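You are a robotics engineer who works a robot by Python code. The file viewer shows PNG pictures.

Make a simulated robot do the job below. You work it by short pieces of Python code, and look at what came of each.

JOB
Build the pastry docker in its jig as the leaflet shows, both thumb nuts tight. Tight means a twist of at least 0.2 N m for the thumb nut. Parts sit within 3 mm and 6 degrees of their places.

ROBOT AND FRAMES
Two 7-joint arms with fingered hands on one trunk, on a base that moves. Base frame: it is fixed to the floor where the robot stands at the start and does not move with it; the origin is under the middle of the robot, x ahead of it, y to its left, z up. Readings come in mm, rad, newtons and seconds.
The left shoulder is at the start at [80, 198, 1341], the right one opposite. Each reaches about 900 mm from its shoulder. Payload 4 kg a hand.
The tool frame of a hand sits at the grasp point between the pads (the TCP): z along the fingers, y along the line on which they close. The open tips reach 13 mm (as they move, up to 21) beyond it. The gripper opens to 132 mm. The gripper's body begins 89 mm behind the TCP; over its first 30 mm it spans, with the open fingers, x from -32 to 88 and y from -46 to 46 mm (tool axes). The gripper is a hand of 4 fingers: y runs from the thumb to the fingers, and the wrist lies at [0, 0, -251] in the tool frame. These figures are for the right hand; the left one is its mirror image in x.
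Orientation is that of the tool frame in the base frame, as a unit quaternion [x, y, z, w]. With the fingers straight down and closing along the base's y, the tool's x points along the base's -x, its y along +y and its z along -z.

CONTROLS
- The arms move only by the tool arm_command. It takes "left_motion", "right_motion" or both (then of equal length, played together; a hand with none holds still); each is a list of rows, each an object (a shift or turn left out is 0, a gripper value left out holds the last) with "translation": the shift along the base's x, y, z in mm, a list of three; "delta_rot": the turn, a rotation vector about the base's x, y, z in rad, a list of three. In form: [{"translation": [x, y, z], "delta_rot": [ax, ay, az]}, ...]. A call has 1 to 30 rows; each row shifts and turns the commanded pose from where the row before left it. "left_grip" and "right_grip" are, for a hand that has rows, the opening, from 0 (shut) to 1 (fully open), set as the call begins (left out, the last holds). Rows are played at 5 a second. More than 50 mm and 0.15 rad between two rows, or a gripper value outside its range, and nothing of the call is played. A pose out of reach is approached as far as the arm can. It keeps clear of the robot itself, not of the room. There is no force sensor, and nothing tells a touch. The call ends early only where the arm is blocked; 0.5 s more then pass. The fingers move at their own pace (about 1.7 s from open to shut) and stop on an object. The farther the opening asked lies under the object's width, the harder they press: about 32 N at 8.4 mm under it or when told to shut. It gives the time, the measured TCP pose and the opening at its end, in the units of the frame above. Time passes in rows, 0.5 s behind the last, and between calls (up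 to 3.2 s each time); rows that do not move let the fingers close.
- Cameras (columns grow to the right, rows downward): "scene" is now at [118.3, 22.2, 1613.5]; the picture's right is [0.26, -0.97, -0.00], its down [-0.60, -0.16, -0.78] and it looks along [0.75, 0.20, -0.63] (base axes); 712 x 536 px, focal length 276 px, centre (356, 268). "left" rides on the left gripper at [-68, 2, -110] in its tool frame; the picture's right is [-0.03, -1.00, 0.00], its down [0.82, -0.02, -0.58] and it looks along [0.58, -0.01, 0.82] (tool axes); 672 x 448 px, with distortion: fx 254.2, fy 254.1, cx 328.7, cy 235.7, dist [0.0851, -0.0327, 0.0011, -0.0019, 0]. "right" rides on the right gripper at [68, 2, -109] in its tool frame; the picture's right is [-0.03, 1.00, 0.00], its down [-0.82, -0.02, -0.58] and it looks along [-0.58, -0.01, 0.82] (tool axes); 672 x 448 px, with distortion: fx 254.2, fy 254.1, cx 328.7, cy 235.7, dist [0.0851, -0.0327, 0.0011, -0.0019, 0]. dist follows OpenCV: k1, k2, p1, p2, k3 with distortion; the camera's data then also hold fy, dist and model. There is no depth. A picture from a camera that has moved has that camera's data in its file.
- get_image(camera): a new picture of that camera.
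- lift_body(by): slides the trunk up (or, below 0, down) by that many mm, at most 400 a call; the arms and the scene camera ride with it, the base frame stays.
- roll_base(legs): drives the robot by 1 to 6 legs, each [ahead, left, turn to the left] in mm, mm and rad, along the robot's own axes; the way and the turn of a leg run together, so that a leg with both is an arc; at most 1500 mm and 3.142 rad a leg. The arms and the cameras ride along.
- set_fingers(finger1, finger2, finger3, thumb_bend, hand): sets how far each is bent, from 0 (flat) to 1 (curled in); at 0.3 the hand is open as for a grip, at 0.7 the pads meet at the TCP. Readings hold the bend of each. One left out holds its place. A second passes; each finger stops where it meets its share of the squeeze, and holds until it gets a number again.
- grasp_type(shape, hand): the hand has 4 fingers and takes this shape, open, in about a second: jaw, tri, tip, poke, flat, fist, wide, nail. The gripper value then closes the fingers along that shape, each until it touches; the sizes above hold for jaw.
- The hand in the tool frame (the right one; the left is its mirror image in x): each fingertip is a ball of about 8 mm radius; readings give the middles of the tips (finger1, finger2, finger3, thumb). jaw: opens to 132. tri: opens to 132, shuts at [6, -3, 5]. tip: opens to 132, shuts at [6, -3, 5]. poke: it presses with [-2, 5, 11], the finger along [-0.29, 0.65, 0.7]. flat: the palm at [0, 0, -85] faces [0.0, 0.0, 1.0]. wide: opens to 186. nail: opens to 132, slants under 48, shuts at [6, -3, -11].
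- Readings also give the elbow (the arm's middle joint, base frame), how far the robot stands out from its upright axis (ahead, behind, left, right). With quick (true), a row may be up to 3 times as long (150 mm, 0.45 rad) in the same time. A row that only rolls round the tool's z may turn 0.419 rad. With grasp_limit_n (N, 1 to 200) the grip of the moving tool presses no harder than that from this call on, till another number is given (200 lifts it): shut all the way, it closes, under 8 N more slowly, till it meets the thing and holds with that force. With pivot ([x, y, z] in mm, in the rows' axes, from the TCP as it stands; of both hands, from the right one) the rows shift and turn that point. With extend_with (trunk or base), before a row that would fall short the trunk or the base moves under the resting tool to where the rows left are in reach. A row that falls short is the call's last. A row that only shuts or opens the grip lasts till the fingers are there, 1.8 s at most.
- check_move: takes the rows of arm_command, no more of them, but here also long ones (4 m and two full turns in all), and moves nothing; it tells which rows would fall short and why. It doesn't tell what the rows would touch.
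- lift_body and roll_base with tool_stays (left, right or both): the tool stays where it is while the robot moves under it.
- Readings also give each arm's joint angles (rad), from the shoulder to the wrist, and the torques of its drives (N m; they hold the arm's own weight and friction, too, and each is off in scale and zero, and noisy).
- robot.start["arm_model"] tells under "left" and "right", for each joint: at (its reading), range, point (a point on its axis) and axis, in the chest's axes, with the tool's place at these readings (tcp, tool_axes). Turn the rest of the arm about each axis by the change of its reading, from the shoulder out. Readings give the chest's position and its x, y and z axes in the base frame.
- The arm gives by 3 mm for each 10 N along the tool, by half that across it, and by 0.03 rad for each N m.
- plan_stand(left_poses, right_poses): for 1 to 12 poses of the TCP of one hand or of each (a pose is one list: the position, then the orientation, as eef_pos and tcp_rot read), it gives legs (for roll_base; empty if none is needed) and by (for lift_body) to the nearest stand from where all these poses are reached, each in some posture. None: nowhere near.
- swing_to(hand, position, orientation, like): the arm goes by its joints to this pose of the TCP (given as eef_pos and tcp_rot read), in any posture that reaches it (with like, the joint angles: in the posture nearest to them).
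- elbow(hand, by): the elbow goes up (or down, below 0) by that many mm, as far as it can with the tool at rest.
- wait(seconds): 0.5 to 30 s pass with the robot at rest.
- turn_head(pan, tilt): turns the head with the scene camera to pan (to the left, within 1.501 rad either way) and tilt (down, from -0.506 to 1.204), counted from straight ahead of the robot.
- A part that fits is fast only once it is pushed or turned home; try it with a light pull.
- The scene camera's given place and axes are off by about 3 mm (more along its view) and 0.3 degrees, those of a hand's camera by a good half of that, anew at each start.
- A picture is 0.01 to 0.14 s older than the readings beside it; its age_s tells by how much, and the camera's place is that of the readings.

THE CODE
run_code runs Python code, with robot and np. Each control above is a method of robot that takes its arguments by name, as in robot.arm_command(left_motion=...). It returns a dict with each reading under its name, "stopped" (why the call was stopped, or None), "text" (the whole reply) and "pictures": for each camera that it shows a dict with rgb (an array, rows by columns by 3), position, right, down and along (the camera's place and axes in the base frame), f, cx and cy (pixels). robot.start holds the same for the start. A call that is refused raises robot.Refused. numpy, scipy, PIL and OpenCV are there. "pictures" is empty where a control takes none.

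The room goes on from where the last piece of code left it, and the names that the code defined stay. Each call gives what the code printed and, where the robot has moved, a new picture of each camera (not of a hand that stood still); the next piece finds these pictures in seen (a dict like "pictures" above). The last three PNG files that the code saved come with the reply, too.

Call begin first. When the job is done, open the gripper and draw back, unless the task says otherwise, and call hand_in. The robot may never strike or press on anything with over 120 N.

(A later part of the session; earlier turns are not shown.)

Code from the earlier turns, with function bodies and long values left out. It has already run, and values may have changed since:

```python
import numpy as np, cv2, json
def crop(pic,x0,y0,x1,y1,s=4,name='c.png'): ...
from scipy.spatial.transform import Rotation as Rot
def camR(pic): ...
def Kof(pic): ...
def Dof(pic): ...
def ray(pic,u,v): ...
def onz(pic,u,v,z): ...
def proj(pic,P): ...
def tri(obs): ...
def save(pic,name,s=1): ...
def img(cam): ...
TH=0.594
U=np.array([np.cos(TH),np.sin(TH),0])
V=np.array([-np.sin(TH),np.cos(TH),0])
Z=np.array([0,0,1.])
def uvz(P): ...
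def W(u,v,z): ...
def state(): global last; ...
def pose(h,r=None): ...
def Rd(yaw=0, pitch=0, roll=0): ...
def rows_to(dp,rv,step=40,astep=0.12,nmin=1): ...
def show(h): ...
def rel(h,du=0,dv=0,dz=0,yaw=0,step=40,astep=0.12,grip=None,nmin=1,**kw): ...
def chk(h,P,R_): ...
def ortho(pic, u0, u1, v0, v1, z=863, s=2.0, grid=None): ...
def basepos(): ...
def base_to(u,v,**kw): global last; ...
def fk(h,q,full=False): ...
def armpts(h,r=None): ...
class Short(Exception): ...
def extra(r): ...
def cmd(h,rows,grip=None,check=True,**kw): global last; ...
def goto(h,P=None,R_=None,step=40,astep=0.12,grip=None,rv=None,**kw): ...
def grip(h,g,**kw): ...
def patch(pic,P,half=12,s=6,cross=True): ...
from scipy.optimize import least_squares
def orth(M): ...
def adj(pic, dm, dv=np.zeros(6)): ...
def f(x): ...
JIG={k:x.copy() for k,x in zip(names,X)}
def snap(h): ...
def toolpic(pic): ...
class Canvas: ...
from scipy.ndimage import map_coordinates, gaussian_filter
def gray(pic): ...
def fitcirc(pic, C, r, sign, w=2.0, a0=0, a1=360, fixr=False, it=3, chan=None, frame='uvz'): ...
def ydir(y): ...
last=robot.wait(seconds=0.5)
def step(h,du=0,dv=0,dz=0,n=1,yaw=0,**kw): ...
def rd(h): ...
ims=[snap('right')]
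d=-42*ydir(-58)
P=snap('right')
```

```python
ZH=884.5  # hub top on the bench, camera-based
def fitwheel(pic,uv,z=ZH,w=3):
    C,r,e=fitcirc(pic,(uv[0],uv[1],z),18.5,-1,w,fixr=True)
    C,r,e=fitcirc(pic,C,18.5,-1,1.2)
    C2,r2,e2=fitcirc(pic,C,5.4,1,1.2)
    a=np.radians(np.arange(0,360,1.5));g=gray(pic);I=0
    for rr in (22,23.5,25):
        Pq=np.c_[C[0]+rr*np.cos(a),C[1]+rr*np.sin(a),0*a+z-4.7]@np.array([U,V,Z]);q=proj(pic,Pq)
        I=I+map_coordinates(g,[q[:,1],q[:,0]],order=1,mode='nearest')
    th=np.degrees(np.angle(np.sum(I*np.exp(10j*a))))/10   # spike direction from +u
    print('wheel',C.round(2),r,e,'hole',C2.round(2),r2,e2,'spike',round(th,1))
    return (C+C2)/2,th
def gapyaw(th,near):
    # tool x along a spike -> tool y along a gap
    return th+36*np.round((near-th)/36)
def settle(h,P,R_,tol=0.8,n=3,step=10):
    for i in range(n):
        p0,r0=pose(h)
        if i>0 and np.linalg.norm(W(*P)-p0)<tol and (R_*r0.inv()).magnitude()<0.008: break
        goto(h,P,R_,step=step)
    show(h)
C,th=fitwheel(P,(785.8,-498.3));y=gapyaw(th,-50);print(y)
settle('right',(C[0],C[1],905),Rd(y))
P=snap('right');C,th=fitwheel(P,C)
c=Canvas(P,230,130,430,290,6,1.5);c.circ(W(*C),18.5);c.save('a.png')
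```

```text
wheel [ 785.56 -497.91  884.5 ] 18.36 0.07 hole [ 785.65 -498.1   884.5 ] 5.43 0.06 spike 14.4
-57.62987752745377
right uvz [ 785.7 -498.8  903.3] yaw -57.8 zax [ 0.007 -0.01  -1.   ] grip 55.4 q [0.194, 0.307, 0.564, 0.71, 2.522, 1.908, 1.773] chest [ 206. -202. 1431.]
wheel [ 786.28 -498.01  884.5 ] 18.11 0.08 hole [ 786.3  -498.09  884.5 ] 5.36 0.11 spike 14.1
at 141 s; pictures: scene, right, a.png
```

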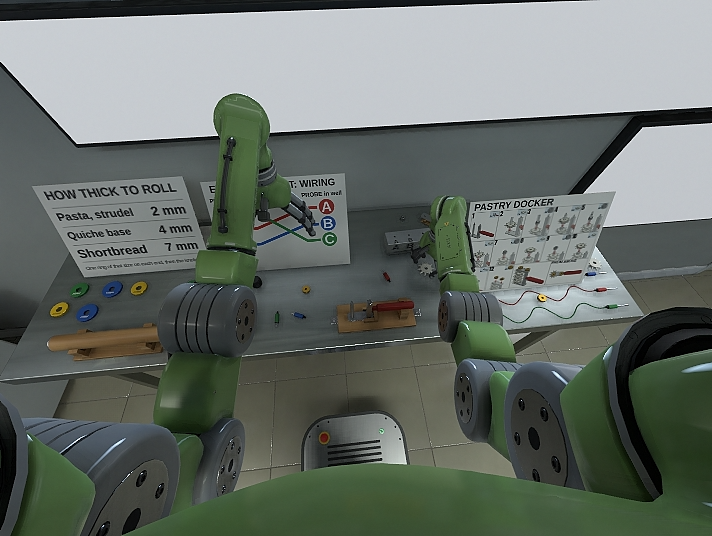

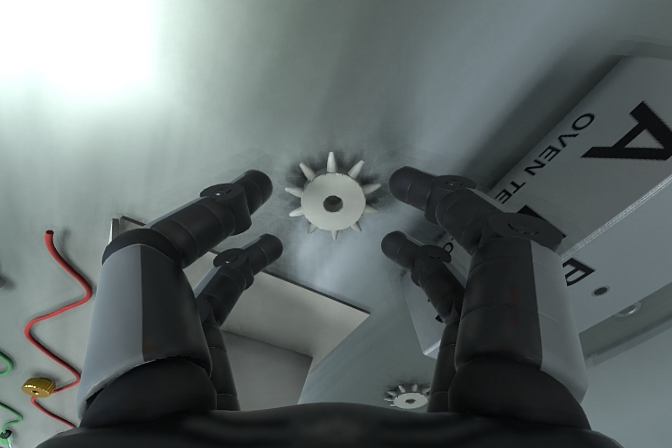

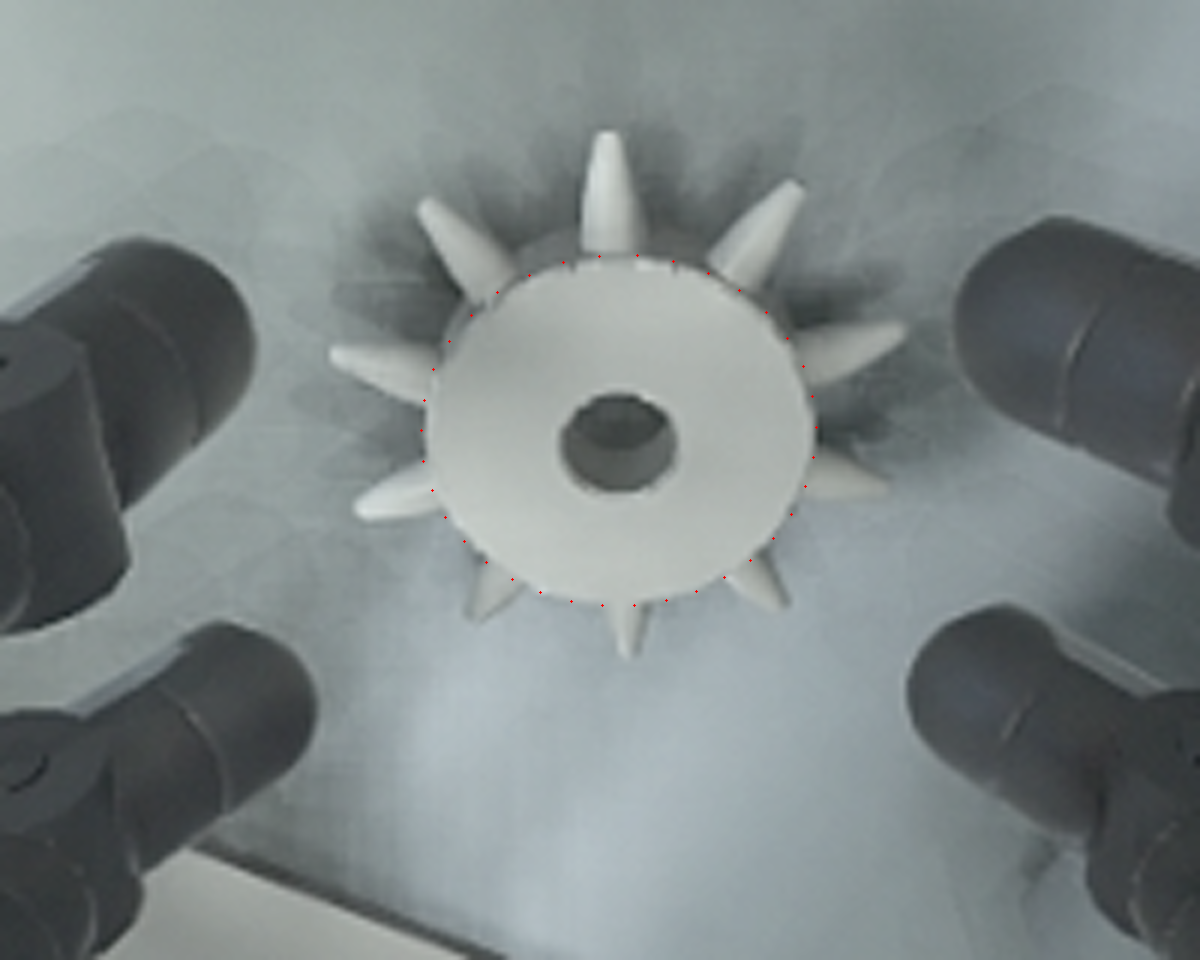

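```python
ZH=881.5
EST={}
def resync(h=None):
    for k in ([h] if h else ['left','right']): EST[k]=list(pose(k))
resync()
def cmd(h,rows,grip=None,check=True,K=0.25,**kw):
    global last
    for i in range(0,len(rows),30):
        a={h+'_motion':rows[i:i+30]}
        if check:
            c=robot.check_move(**a,**({'pivot':kw['pivot']} if 'pivot' in kw else {}))
            if 'every row is in reach' not in c['text']: raise Short(c['text'])
        if grip is not None: a[h+'_grip']=float(grip)
        last=robot.arm_command(**a,**kw)
        p_,R_=EST[h];pv=np.array(kw.get('pivot',[0,0,0]),float)
        for r_ in rows[i:i+30]:
            dR=Rot.from_rotvec(r_.get('delta_rot',[0,0,0]));pv2=dR.apply(pv)
            p_=p_+pv+np.array(r_.get('translation',[0,0,0]))-pv2;pv=pv2;R_=dR*R_
        pm,Rm=pose(h);ep=pm-p_;er=(Rm*R_.inv()).as_rotvec()
        if np.linalg.norm(ep)>4 or np.linalg.norm(er)>0.03: print('  off the aim by',uvz(ep).round(1),er.round(3))
        EST[h]=[p_+K*ep,Rot.from_rotvec(K*er)*R_]
        e=extra(last)
        if e: print('NOTE',e)
        if last['stopped']: print('STOPPED',last['stopped']); resync(h); raise Short(last['stopped'])
    return last
def goto(h,P=None,R_=None,step=40,astep=0.12,grip=None,rv=None,**kw):
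    p0,r0=EST[h]
    dp=np.zeros(3) if P is None else W(*P)-p0
    if rv is None: rv=np.zeros(3) if R_ is None else (R_*r0.inv()).as_rotvec()
    return cmd(h,rows_to(dp,rv,step,astep),grip,**kw)
def base_to(u,v,hd1=TH,**kw):
    global last
    u0,v0,hd=basepos(); d=W(u-u0,v-v0,0); c,s=np.cos(hd),np.sin(hd)
    dh=hd1-hd
    last=robot.roll_base(legs=[[c*d[0]+s*d[1],-s*d[0]+c*d[1],dh if abs(dh)>0.015 else 0]],**kw)
    if last['stopped']: print('STOPPED',last['stopped'])
    last=robot.wait(seconds=0.5);resync()
    print('base',np.round(basepos(),3))
def lift(by,**kw):
    global last
    last=robot.lift_body(by=by,**kw);last=robot.wait(seconds=0.5);resync()
def rd(h):
    p_,R_=pose(h);print('meas',uvz(p_).round(1),'aim',uvz(EST[h][0]).round(1),'tq',last[h+'_joint torques'],'w',last[h+'_grip_width'],'tips',np.array(last[h+'_fingertips'])[:,1:].ravel().round(1).tolist())
C,th=fitwheel(P,C,ZH)
goto('right',(C[0],C[1],892),Rd(-57.7),step=5);rd('right')
for i in range(5):
    step('right',dz=-1.7,K=0);rd('right')
P=snap('right');c=Canvas(P,230,130,430,290,6,1.5);c.save('a.png')
```

```text
wheel [ 787.16 -499.4   881.5 ] 18.54 0.08 hole [ 787.19 -499.47  881.5 ] 5.48 0.12 spike 14.2
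meas [ 785.9 -498.5  890.6] aim [ 786.9 -499.2  891.6] tq [-1.3, 12.15, 9.59, 11.0, 0.0, -0.1, -0.06] w 55.4 tips [34.8, 5.7, 36.2, 4.5, -34.7, 4.7, -36.4, 5.4]
meas [ 785.9 -497.   888.5] aim [ 786.9 -499.2  890. ] tq [-1.39, 12.07, 10.41, 11.24, -0.17, -0.07, -0.12] w 55.4 tips [34.8, 5.7, 36.2, 4.5, -34.7, 4.7, -36.4, 5.4]
meas [ 787.7 -498.9  888.8] aim [ 786.9 -499.2  888.2] tq [-2.11, 12.44, 9.2, 11.27, -0.09, -0.07, -0.07] w 55.4 tips [34.8, 5.7, 36.2, 4.5, -34.7, 4.7, -36.4, 5.4]
meas [ 787. -500.  886.] aim [ 786.9 -499.2  886.5] tq [-0.35, 12.76, 9.59, 10.96, -0.14, -0.05, -0.18] w 55.4 tips [34.8, 5.7, 36.2, 4.5, -34.7, 4.7, -36.4, 5.4]
meas [ 786.2 -498.9  884.1] aim [ 786.9 -499.2  884.8] tq [-1.09, 11.97, 9.41, 11.18, -0.21, -0.08, -0.07] w 55.4 tips [34.8, 5.7, 36.2, 4.5, -34.7, 4.7, -36.4, 5.4]
meas [ 786.7 -498.6  883.7] aim [ 786.9 -499.2  883.1] tq [-1.8, 11.13, 7.92, 8.0, 0.09, -0.08, 0.05] w 55.4 tips [34.8, 5.7, 34.9, 5.4, -35.4, 5.2, -36.4, 5.4]
at 144 s; pictures: scene, right, a.png
```

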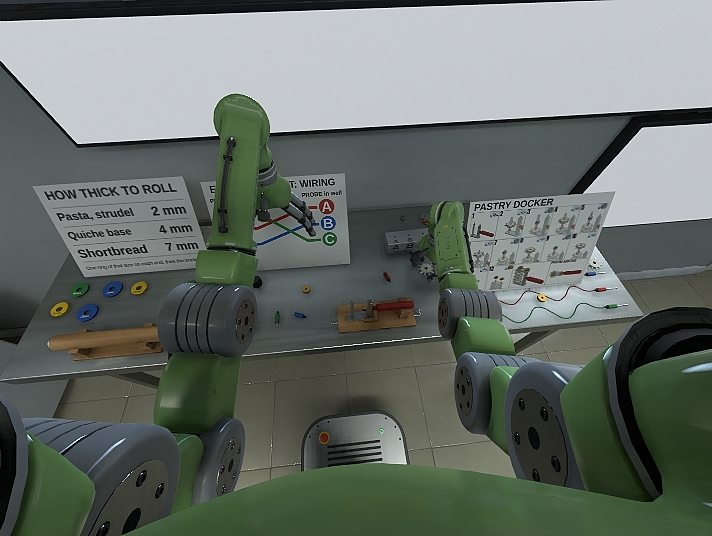

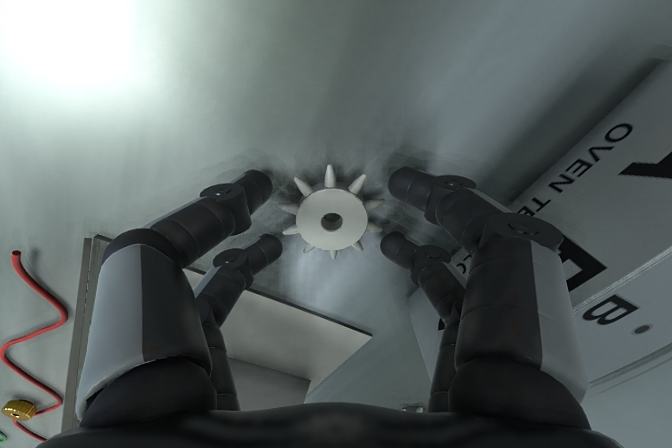

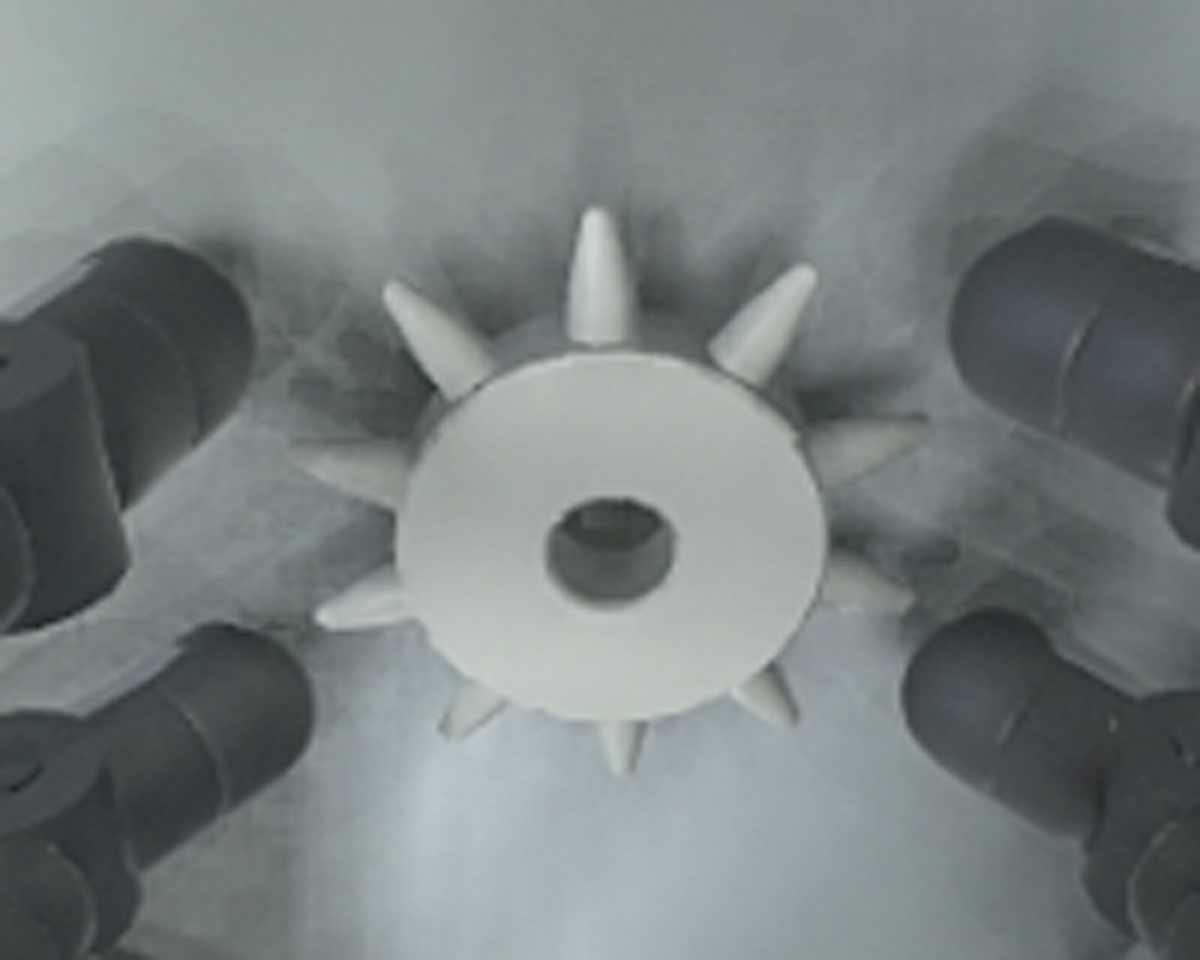

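```python
step('right',dz=1.5,K=0);rd('right')
grip('right',0.0,grasp_limit_n=12,K=0);rd('right');print(last['right_fingertips'])
P5=snap('right')
step('right',dz=24,n=4);rd('right')
P6=snap('right')
save(np.hstack([Canvas(q,260,150,400,290,5,1.5).im for q in (P5,P6)]),'a.png')
```

```text
meas [ 786.2 -498.8  884.2] aim [ 786.9 -499.2  884.6] tq [-2.0, 12.25, 9.0, 10.16, -0.14, -0.03, -0.05] w 55.4 tips [35.6, 5.2, 36.3, 4.7, -35.5, 6.5, -36.4, 5.4]
meas [ 786.  -500.   886.9] aim [ 786.9 -499.2  884.6] tq [-1.71, 10.17, 7.9, 8.27, -0.16, -0.11, -0.18] w 24.8 tips [17.9, 3.7, 17.8, 4.4, -18.4, 3.9, -17.5, 4.1]
[[18.1, 17.9, 3.7], [-17.9, 17.8, 4.4], [-17.8, -18.4, 3.9], [18.3, -17.5, 4.1]]
meas [ 786.1 -501.   907.9] aim [ 786.7 -499.6  908.5] tq [-1.75, 12.35, 9.34, 10.38, -0.18, -0.06, -0.2] w 20.6 tips [17.0, 5.2, 18.1, 5.2, -18.3, 4.9, -16.7, 5.0]
at 148 s; pictures: scene, right, a.png
```

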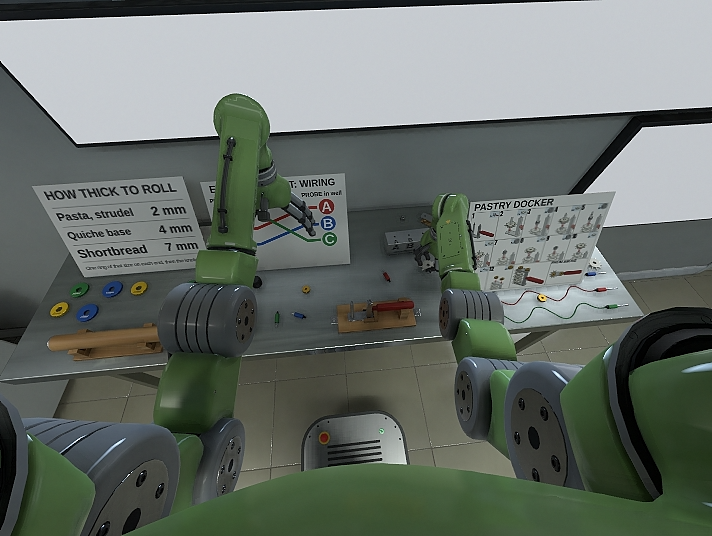

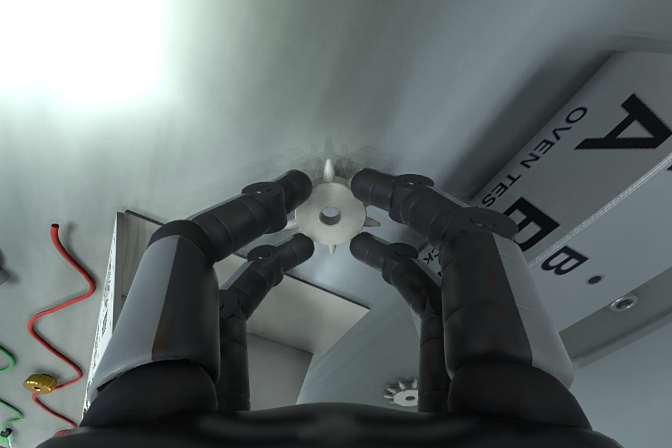

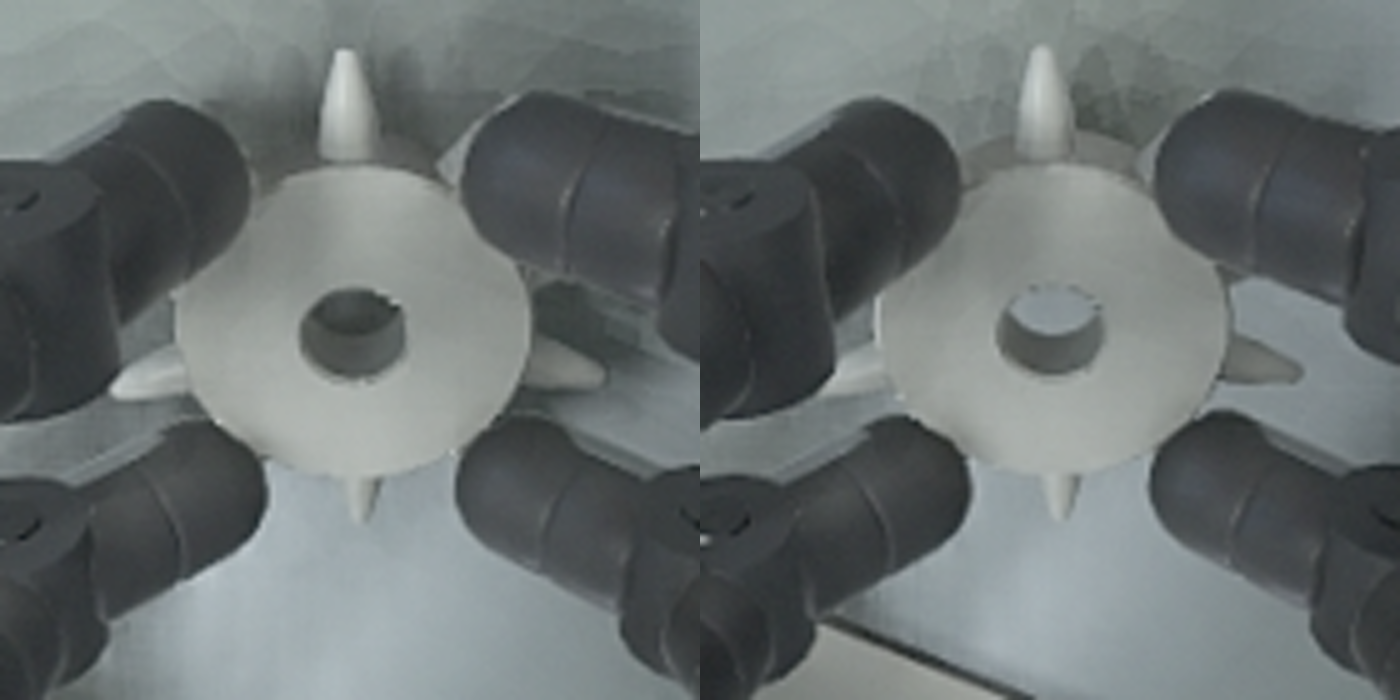

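```python
def fitring(pic,x0,circles,fixtilt=False,w=1.2,it=4,mask=None,fixz=False,chan=None,T=None,verbose=True):
    # concentric circles in the tool frame; x=(x,y,z,tilt about x,tilt about y deg); circles: (r,dz,sign,a0,a1)
    T=T or toolpic(pic);g=gaussian_filter(gray(pic) if chan is None else chan,0.5);x=np.array(x0,float)
    def pts(x,r,dz,a):
        Rm=Rot.from_rotvec([x[3],x[4],0],degrees=True).as_matrix()
        r=r+0*a
        return x[:3]+np.stack([r*np.cos(a),r*np.sin(a),dz+0*a],-1)@Rm.T
    t=np.linspace(-1,1,41)
    for k_ in range(it):
        E=[];ww=w if k_<2 else min(w,0.8)
        for (r,dz,sg,a0,a1) in circles:
            a=np.radians(np.arange(a0,a1,4.0))
            c0=proj(T,pts(x,r,dz,a));c1=proj(T,pts(x,r,dz,a+0.01));tn=c1-c0;tn/=np.linalg.norm(tn,axis=1)[:,None]
            n=np.c_[tn[:,1],-tn[:,0]];out=proj(T,pts(x,r+0.1,dz,a))-c0;n*=np.sign((n*out).sum(1))[:,None]
            q=c0[:,None,:]+n[:,None,:]*(t*ww*2.0)[None,:,None]
            I=map_coordinates(g,[q[...,1].ravel(),q[...,0].ravel()],order=3,mode='nearest').reshape(len(a),-1)
            G=np.gradient(I,axis=1)/(ww*2*0.05);G=np.abs(G) if sg==0 else sg*G
            k=G[:,1:-1].argmax(1)+1;gm=G[np.arange(len(a)),k];wt=np.clip(gm/12,0,1)*(k>1)*(k<39)
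            e=q[np.arange(len(a)),k]
            if mask is not None: wt=wt*mask(e)
            E.append((r,dz,a,e,n,wt))
        def fn(y):
            rs=[wt*((proj(T,pts(y,r,dz,a))-e)*n).sum(1) for r,dz,a,e,n,wt in E]
            pr=[(y[3:]-np.array(x0[3:]))*(100 if fixtilt else 0.01),[(y[2]-x0[2])*(100 if fixz else 0.001)]]
            return np.concatenate(rs+pr)
        s_=least_squares(fn,x,loss='cauchy',f_scale=0.25);x=s_.x
    if verbose: print('in hand',x.round(2),'med px',np.median(np.abs(s_.fun)).round(2))
    return x,E
WH=[(18.55,0,-1,-25,25),(18.55,0,-1,70,110),(18.55,0,-1,155,205),(18.55,0,-1,250,290),(5.48,0,1,70,290)]
WH[0]=(18.55,0,-1,9,25);WH.append((18.55,0,-1,-25,-9))
def drawfit(c,pic,E):
    for r,dz,a,e,n,wt in E:
        for q,w_ in zip(e,wt):
            if w_>0.3: cv2.circle(c.im,tuple(int(round(v)) for v in c.px(q)),1,(255,0,0),-1)
for q in (P5,P6): x,E=fitring(q,(0,0,5.4,0,0),WH,w=2)
last=robot.wait(seconds=3);P7=snap('right');x,E=fitring(P7,x,WH);rd('right')
c=Canvas(P7,270,160,390,280,8,1.5);drawfit(c,P7,E);c.save('a.png')
```

```text
in hand [ 0.41 -0.48  4.59 -0.1  -0.97] med px 0.17
in hand [ 0.16 -0.66  5.63 -0.52 -1.7 ] med px 0.16
in hand [ 0.03 -0.64  5.86 -0.47 -1.75] med px 0.17
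meas [ 785.9 -500.8  907.6] aim [ 786.7 -499.6  908.5] tq [-1.47, 12.48, 10.06, 12.04, -0.16, -0.12, -0.13] w 20.6 tips [17.0, 5.2, 18.1, 5.2, -18.3, 4.9, -16.7, 5.0]
at 151 s; pictures: scene, a.png
```

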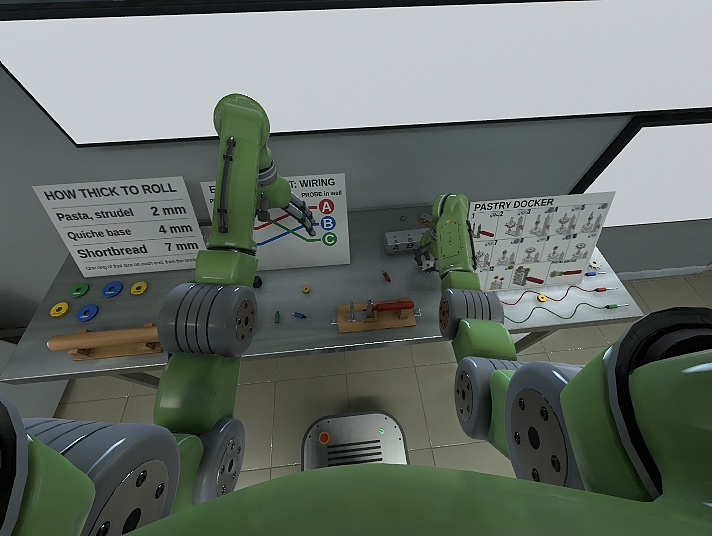

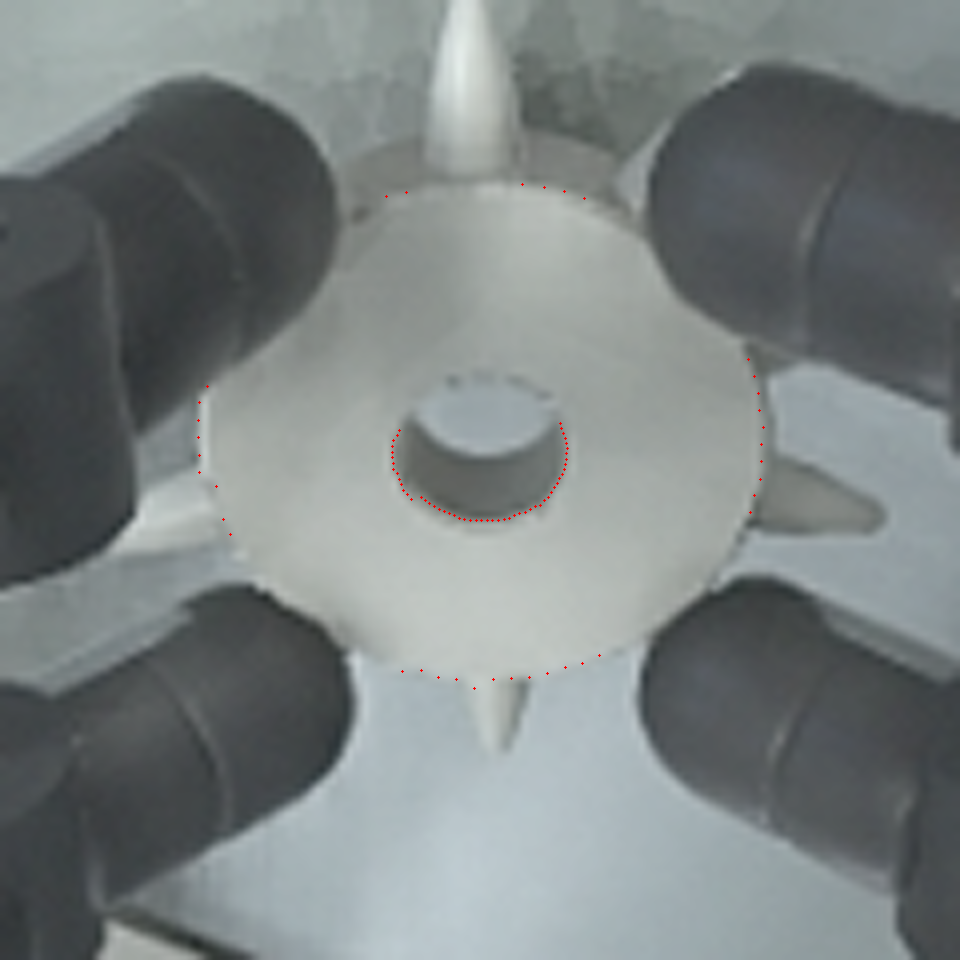

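```python
goto('left',(740,60,1150))
goto('right',(775,-470,1050),step=25)
goto('right',(635,-215,1050),Rd(-90),step=25);show('right')
goto('right',(635,-250,1030),Rd(-90),step=15);show('right')
Q1=snap('right');x,E=fitring(Q1,x,WH)
c=Canvas(Q1,250,60,410,280,5,1.3)
for k in 'AB': c.circ(W(*JIG[k]),3,n=16);c.circ(W(*JIG[k])-14*Z,5,n=16,col=(0,255,0))
for k in ('c1','c2','s'): c.pts(W(*JIG[k]),r=2)
c.save('a.png')
```

```text
right uvz [ 633.1 -213.9 1052.1] yaw -89.6 zax [-0.     0.004 -1.   ] grip 19.9 q [-0.482, -0.323, 1.267, 1.075, 1.988, 2.712, 2.461] chest [ 205. -200. 1433.]
right uvz [ 634.6 -249.6 1030.7] yaw -89.7 zax [-0.002  0.004 -1.   ] grip 19.9 q [-0.398, -0.367, 1.201, 1.161, 2.042, 2.648, 2.433] chest [ 205. -201. 1433.]
in hand [-1.17 -0.28  7.19  1.03 -3.44] med px 0.26
at 160 s; pictures: scene, right, left, a.png
```

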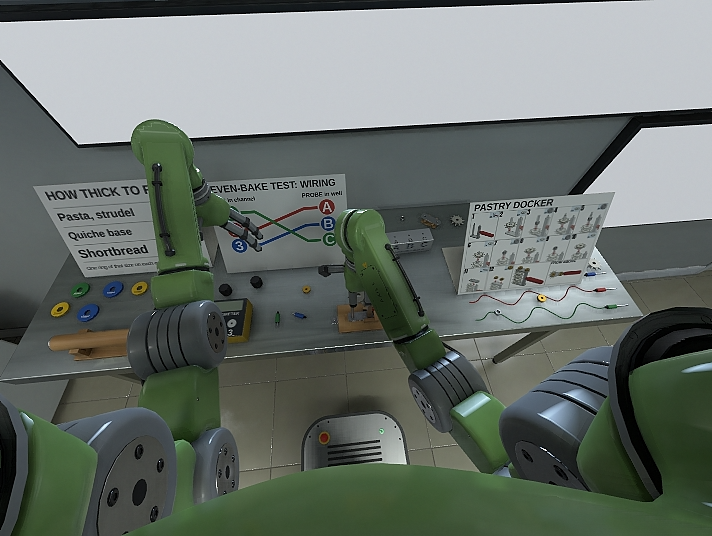

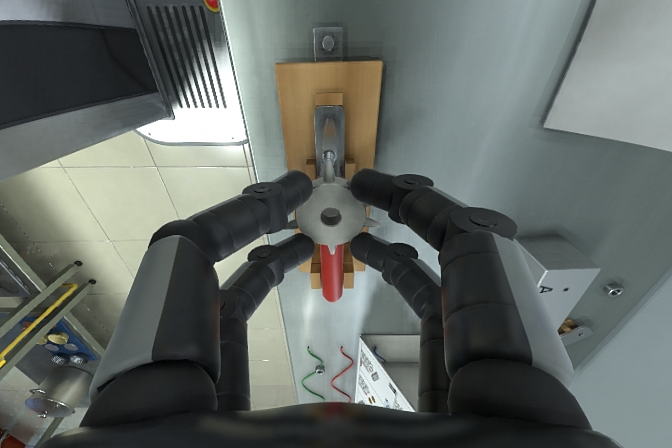

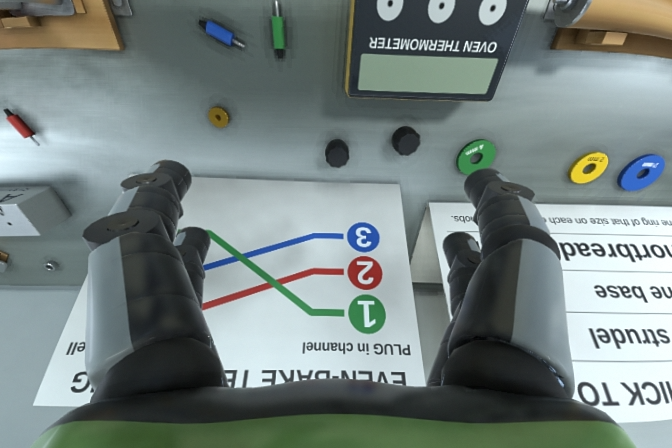

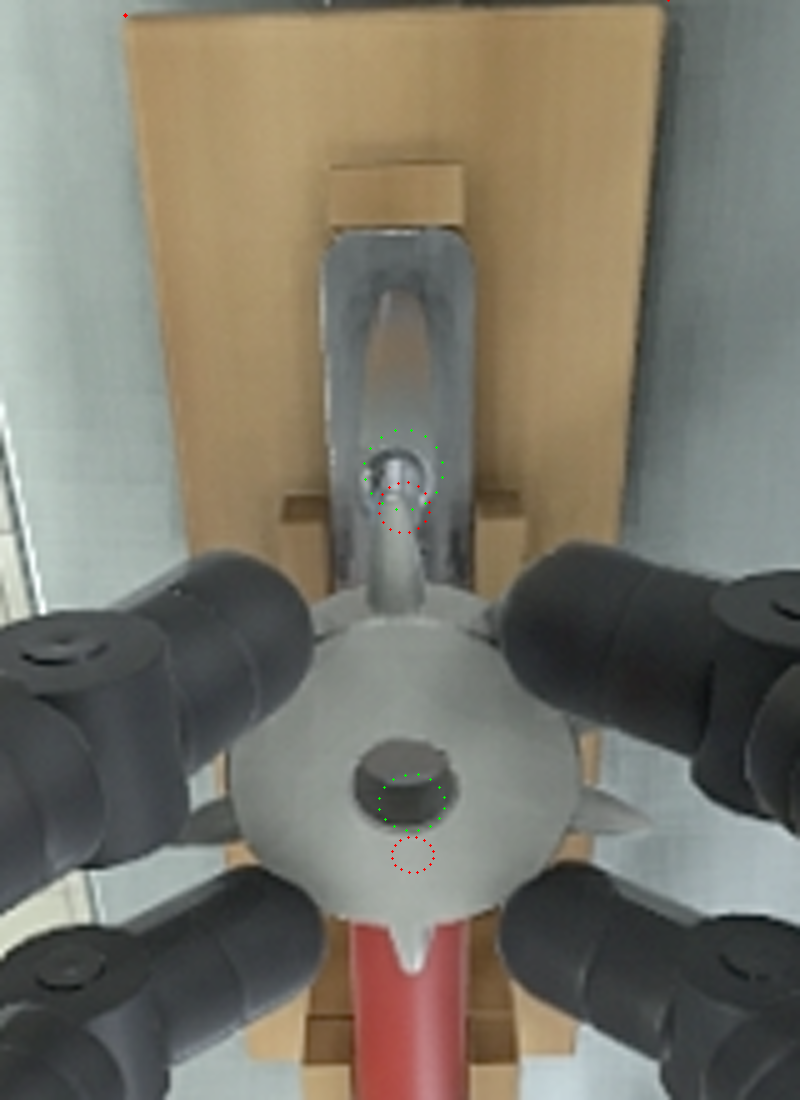

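```python
goto('right',(634.6,-233,1014),Rd(-90),step=8);rd('right')
step('right',dz=-5,n=2);rd('right');Q2=snap('right')
step('right',dz=-4,n=2,K=0);rd('right')
step('right',dz=-4,n=2,K=0);rd('right');Q3=snap('right')
step('right',dz=-4,n=2,K=0);rd('right');Q4=snap('right')
save(np.hstack([Canvas(q,290,150,370,270,6,1.5).im for q in (Q2,Q3,Q4)]),'a.png')
```

```text
meas [ 634.6 -231.8 1015.5] aim [ 634.6 -232.7 1014.4] tq [-1.63, 6.85, 9.42, 10.76, -0.03, -0.1, -0.15] w 19.9 tips [17.0, 5.2, 18.1, 5.2, -17.3, 4.5, -16.7, 5.0]
meas [ 635.4 -231.5 1009.8] aim [ 634.8 -232.4 1009.5] tq [-1.23, 7.49, 9.0, 11.1, -0.11, -0.15, -0.07] w 19.9 tips [17.0, 5.2, 18.1, 5.2, -17.3, 4.5, -16.7, 5.0]
meas [ 635.  -233.  1005.1] aim [ 634.8 -232.4 1005.5] tq [-1.69, 6.64, 9.55, 11.39, -0.16, -0.07, -0.05] w 19.9 tips [17.0, 5.2, 18.1, 5.2, -17.3, 4.5, -16.7, 5.0]
meas [ 634.2 -233.3 1001.5] aim [ 634.8 -232.4 1001.5] tq [-1.26, 6.72, 9.71, 11.97, -0.19, -0.15, -0.06] w 19.9 tips [17.0, 5.2, 18.1, 5.2, -17.3, 4.5, -16.7, 5.0]
meas [ 635.7 -233.9  996.9] aim [ 634.8 -232.4  997.5] tq [-1.69, 7.33, 8.9, 10.73, -0.05, -0.17, -0.05] w 19.9 tips [17.0, 5.2, 18.1, 5.2, -17.3, 4.5, -16.7, 5.0]
at 164 s; pictures: scene, right, a.png
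```

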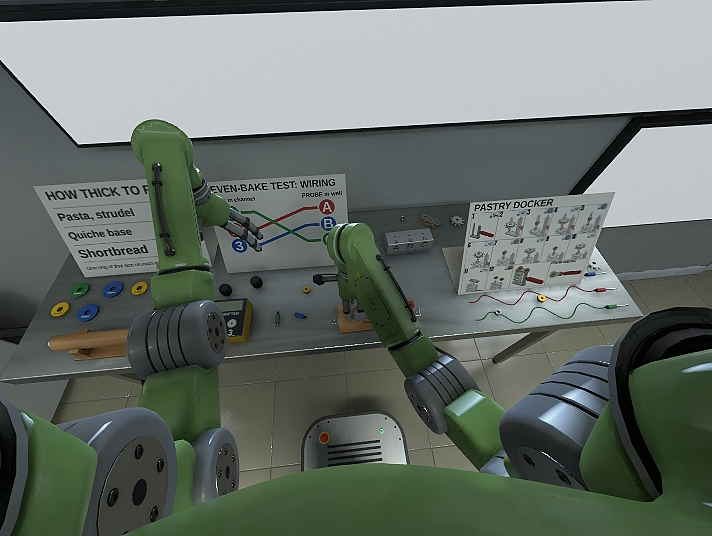

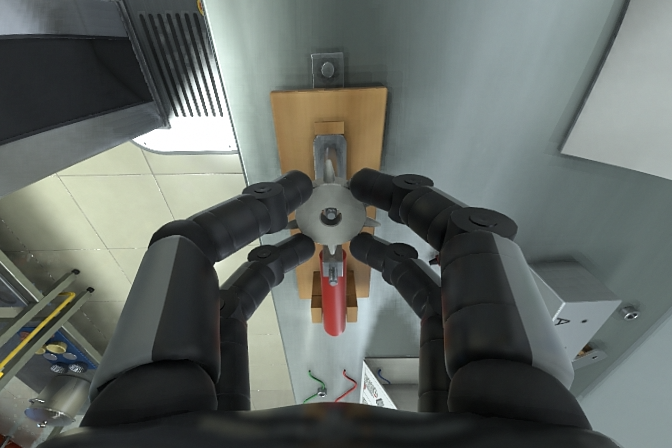

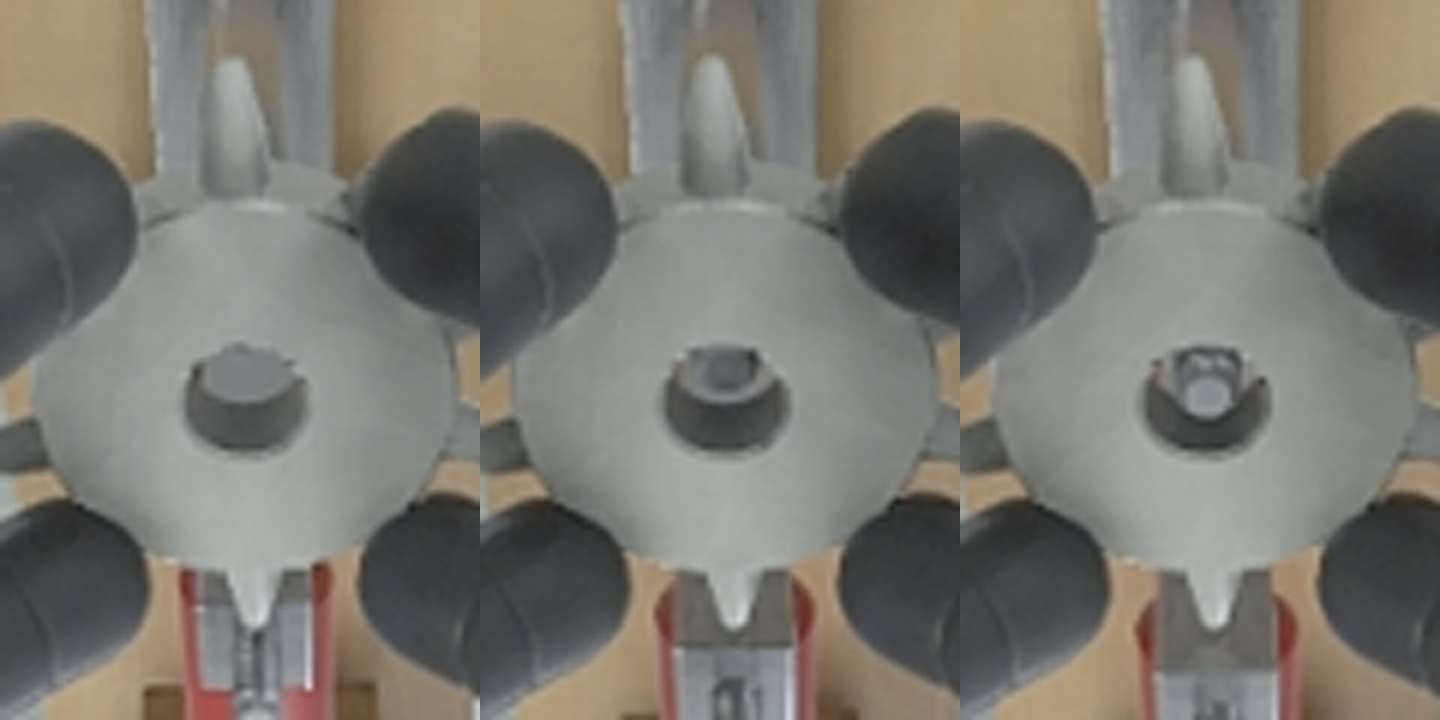

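```python
ims=[]
for i in range(4):
    step('right',dz=-2,K=0);rd('right');ims.append(snap('right'))
save(np.hstack([Canvas(q,300,170,360,260,6,1.5).im for q in ims]),'a.png')
```

```text
meas [ 635.  -233.   995.4] aim [ 634.8 -232.4  995.5] tq [-1.46, 7.79, 9.44, 11.1, -0.08, -0.14, -0.02] w 19.9 tips [17.0, 5.2, 18.1, 5.2, -17.3, 4.5, -16.7, 5.0]
meas [ 634.4 -231.5  993. ] aim [ 634.8 -232.4  993.5] tq [-1.14, 7.38, 8.38, 11.63, -0.2, -0.27, -0.01] w 19.9 tips [17.0, 5.2, 18.1, 5.2, -17.3, 4.5, -16.7, 5.0]
meas [ 634.9 -232.9  991.5] aim [ 634.8 -232.4  991.5] tq [-0.89, 7.21, 8.48, 11.4, -0.21, -0.24, -0.07] w 19.9 tips [17.0, 5.2, 18.1, 5.2, -17.3, 4.5, -16.7, 5.0]
meas [ 635.1 -231.7  987.7] aim [ 634.8 -232.4  989.5] tq [-0.94, 7.46, 8.56, 11.73, -0.32, -0.19, -0.1] w 19.9 tips [17.0, 5.2, 18.1, 5.2, -17.3, 4.5, -16.7, 5.0]
at 166 s; pictures: scene, right, a.png
```

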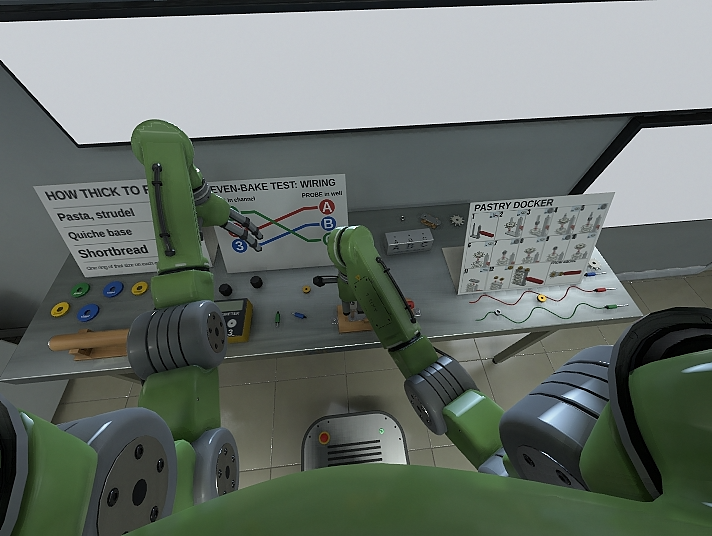

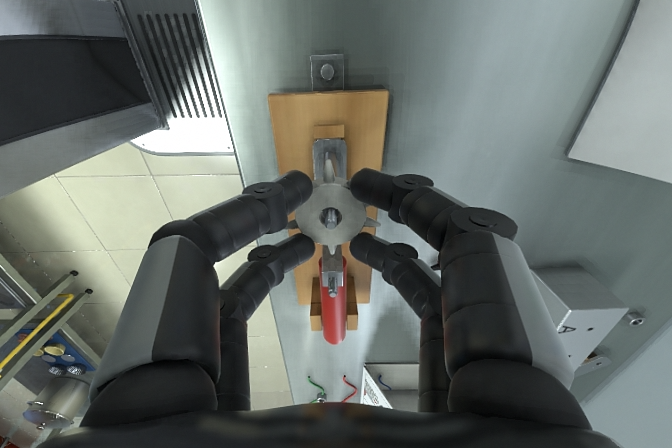

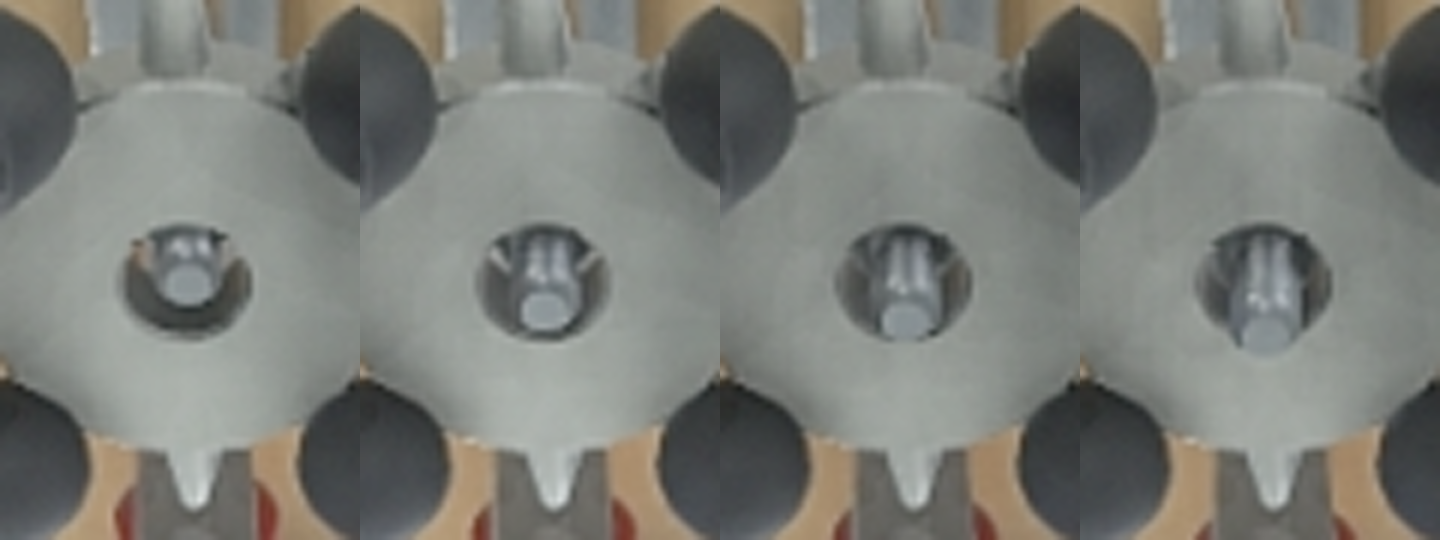

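```python
def load(h,ref): 
    return -(np.array(last[h+'_joint torques'])[1:4]-ref[1:4])
def descend(h,zt,dz=6,lim=5.0,show_=True):
    # lower in steps until the aim is at zt or the joint torques show a touch
    ref=np.array(last[h+'_joint torques'],float)
    while EST[h][0][2]-zt>0.2:
        d=min(dz,EST[h][0][2]-zt);step(h,dz=-d,n=1 if d<4 else 2,K=0)
        if show_: rd(h)
        tq=np.array(last[h+'_joint torques']);s_=load(h,ref).sum()
        if s_>lim or pose(h)[0][2]-EST[h][0][2]>2.5:
            print('touch? load',round(s_,1));return False
        ref=0.6*ref+0.4*tq
    return True
ok=descend('right',918,7)
Q5=snap('right');Canvas(Q5,230,130,430,370,4,1.5).save('a.png')
```

```text
meas [ 634.4 -233.8  981.5] aim [ 634.8 -232.4  982.5] tq [-1.61, 6.32, 8.68, 11.77, -0.15, -0.1, -0.06] w 19.9 tips [17.0, 5.2, 18.1, 5.2, -17.3, 4.5, -16.7, 5.0]
meas [ 635.1 -233.8  974.9] aim [ 634.8 -232.4  975.5] tq [-1.25, 6.85, 8.61, 11.25, -0.24, -0.13, -0.03] w 19.9 tips [17.0, 5.2, 18.1, 5.2, -17.3, 4.5, -16.7, 5.0]
meas [ 634.5 -232.1  967.3] aim [ 634.8 -232.4  968.5] tq [-1.83, 7.22, 9.45, 12.22, 0.19, -0.04, -0.03] w 19.9 tips [17.0, 5.2, 18.1, 5.2, -17.3, 4.5, -16.7, 5.0]
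meas [ 635.1 -232.   962.9] aim [ 634.8 -232.4  961.5] tq [-1.88, 6.9, 9.25, 11.52, 0.34, 0.05, -0.17] w 19.9 tips [17.0, 5.2, 18.1, 5.2, -17.3, 4.5, -16.7, 5.0]
meas [ 634.  -233.   954.3] aim [ 634.8 -232.4  954.5] tq [-1.25, 6.81, 8.58, 11.66, 0.01, -0.11, 0.01] w 19.9 tips [17.0, 5.2, 18.1, 5.2, -17.3, 4.5, -16.7, 5.0]
meas [ 635.4 -232.8  947.1] aim [ 634.8 -232.4  947.5] tq [-0.54, 6.3, 9.2, 11.73, -0.15, 0.07, -0.25] w 19.9 tips [17.0, 5.2, 18.1, 5.2, -17.3, 4.5, -16.7, 5.0]
meas [ 635.9 -232.3  940.9] aim [ 634.8 -232.4  940.5] tq [-1.73, 6.91, 8.98, 11.7, -0.01, -0.03, -0.15] w 19.9 tips [17.0, 5.2, 18.1, 5.2, -17.3, 4.5, -16.7, 5.0]
meas [ 634.8 -232.5  933.9] aim [ 634.8 -232.4  933.5] tq [-1.93, 7.26, 8.42, 11.36, -0.1, -0.02, -0.04] w 19.9 tips [17.0, 5.2, 18.1, 5.2, -17.3, 4.5, -16.7, 5.0]
meas [ 635.2 -233.4  926.5] aim [ 634.8 -232.4  926.5] tq [-1.35, 7.13, 9.05, 11.64, -0.37, -0.2, -0.13] w 19.9 tips [17.0, 5.2, 18.1, 5.2, -17.3, 4.5, -16.7, 5.0]
meas [ 635.  -233.5  918.9] aim [ 634.8 -232.4  919.5] tq [-1.17, 6.55, 8.36, 12.22, -0.2, -0.32, -0.06] w 19.9 tips [17.0, 5.2, 18.1, 5.2, -17.3, 4.5, -16.7, 5.0]
meas [ 635.8 -232.3  917.1] aim [ 634.8 -232.4  918. ] tq [-1.94, 7.21, 8.26, 11.25, -0.06, -0.17, -0.03] w 19.9 tips [17.0, 5.2, 18.1, 5.2, -17.3, 4.5, -16.7, 5.0]
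at 174 s; pictures: scene, right, a.png
```

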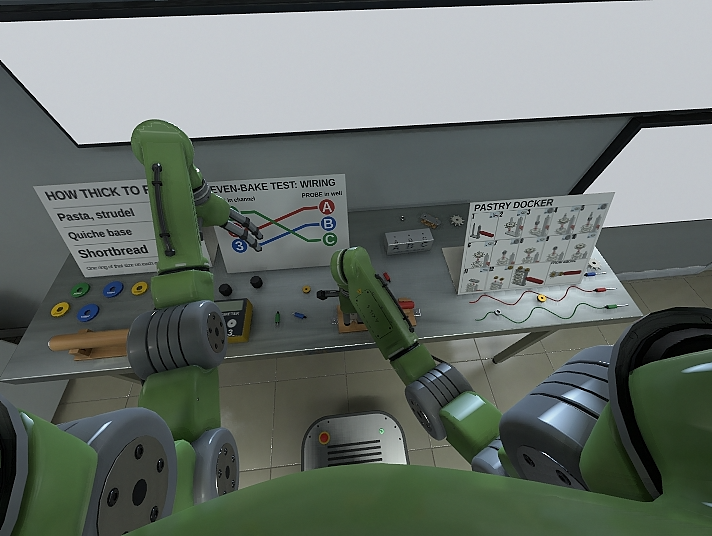

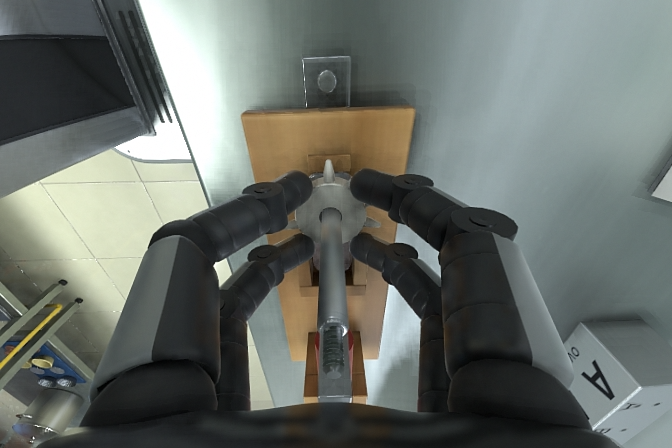

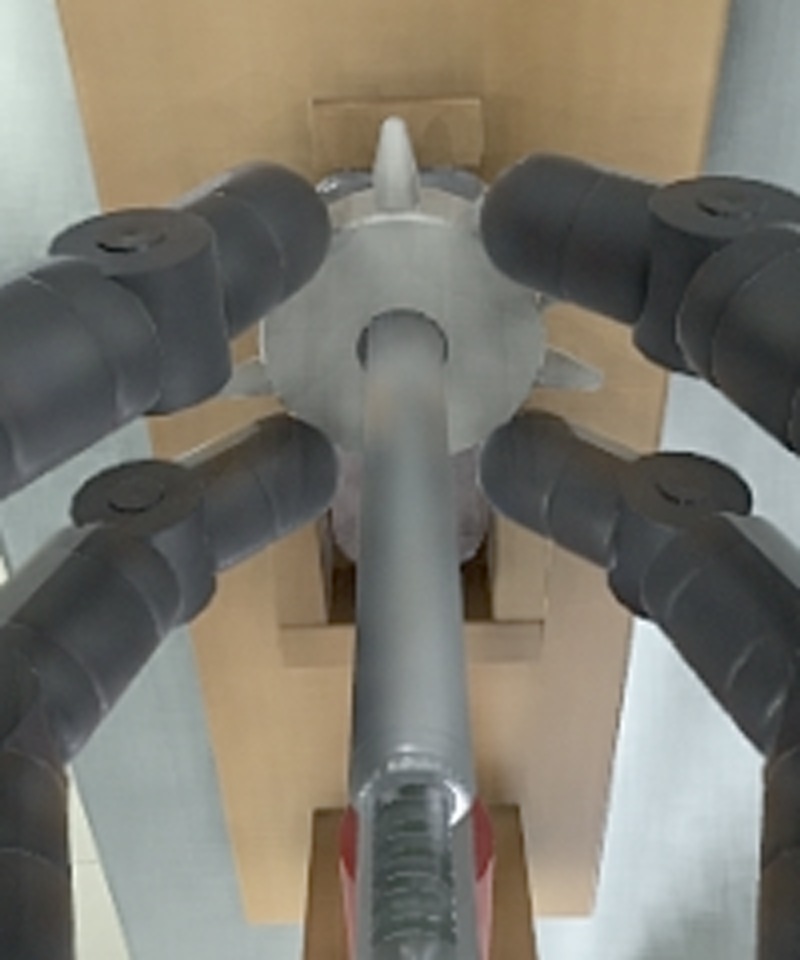

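```python
descend('right',913.5,2.5)
grip('right',0.36,K=0);rd('right');Q6=snap('right')
goto('right',(634.8,-232.6,1035),step=20);show('right');Q7=snap('right')
print(fitcirc(Q7,(635,-233,896.5),18.5,-1,2))
save(np.hstack([Canvas(Q6,250,110,410,290,4,1.5).im,Canvas(Q7,270,70,390,205,5,1.5).im.repeat(1,0)[:675].copy() if False else cv2.resize(Canvas(Q7,270,70,390,205,5,1.5).im,(640,720))]),'a.png')
```

```text
meas [ 636.6 -231.6  914.3] aim [ 634.8 -232.4  915.5] tq [-1.29, 7.5, 8.15, 12.29, -0.22, -0.06, -0.13] w 19.9 tips [17.0, 5.2, 18.1, 5.2, -17.3, 4.5, -16.7, 5.0]
meas [ 635.2 -232.1  912.3] aim [ 634.8 -232.4  913.5] tq [-0.85, 7.1, 9.02, 12.03, -0.09, -0.14, -0.02] w 19.9 tips [17.0, 5.2, 18.1, 5.2, -17.3, 4.5, -16.7, 5.0]
meas [ 635.2 -232.1  912.4] aim [ 634.8 -232.4  913.5] tq [-1.4, 7.06, 8.59, 10.91, -0.11, -0.19, -0.08] w 48.6 tips [31.9, 4.7, 31.9, 4.9, -32.1, 5.6, -32.1, 4.9]
right uvz [ 633.2 -231.1 1034.8] yaw -90.2 zax [ 0.006  0.001 -1.   ] grip 49.1 q [-0.447, -0.337, 1.185, 1.162, 2.014, 2.674, 2.466] chest [ 205. -200. 1432.]
(array([ 636.447, -233.598,  896.5  ]), np.float64(19.06), 0.08)
at 178 s; pictures: scene, right, a.png
```

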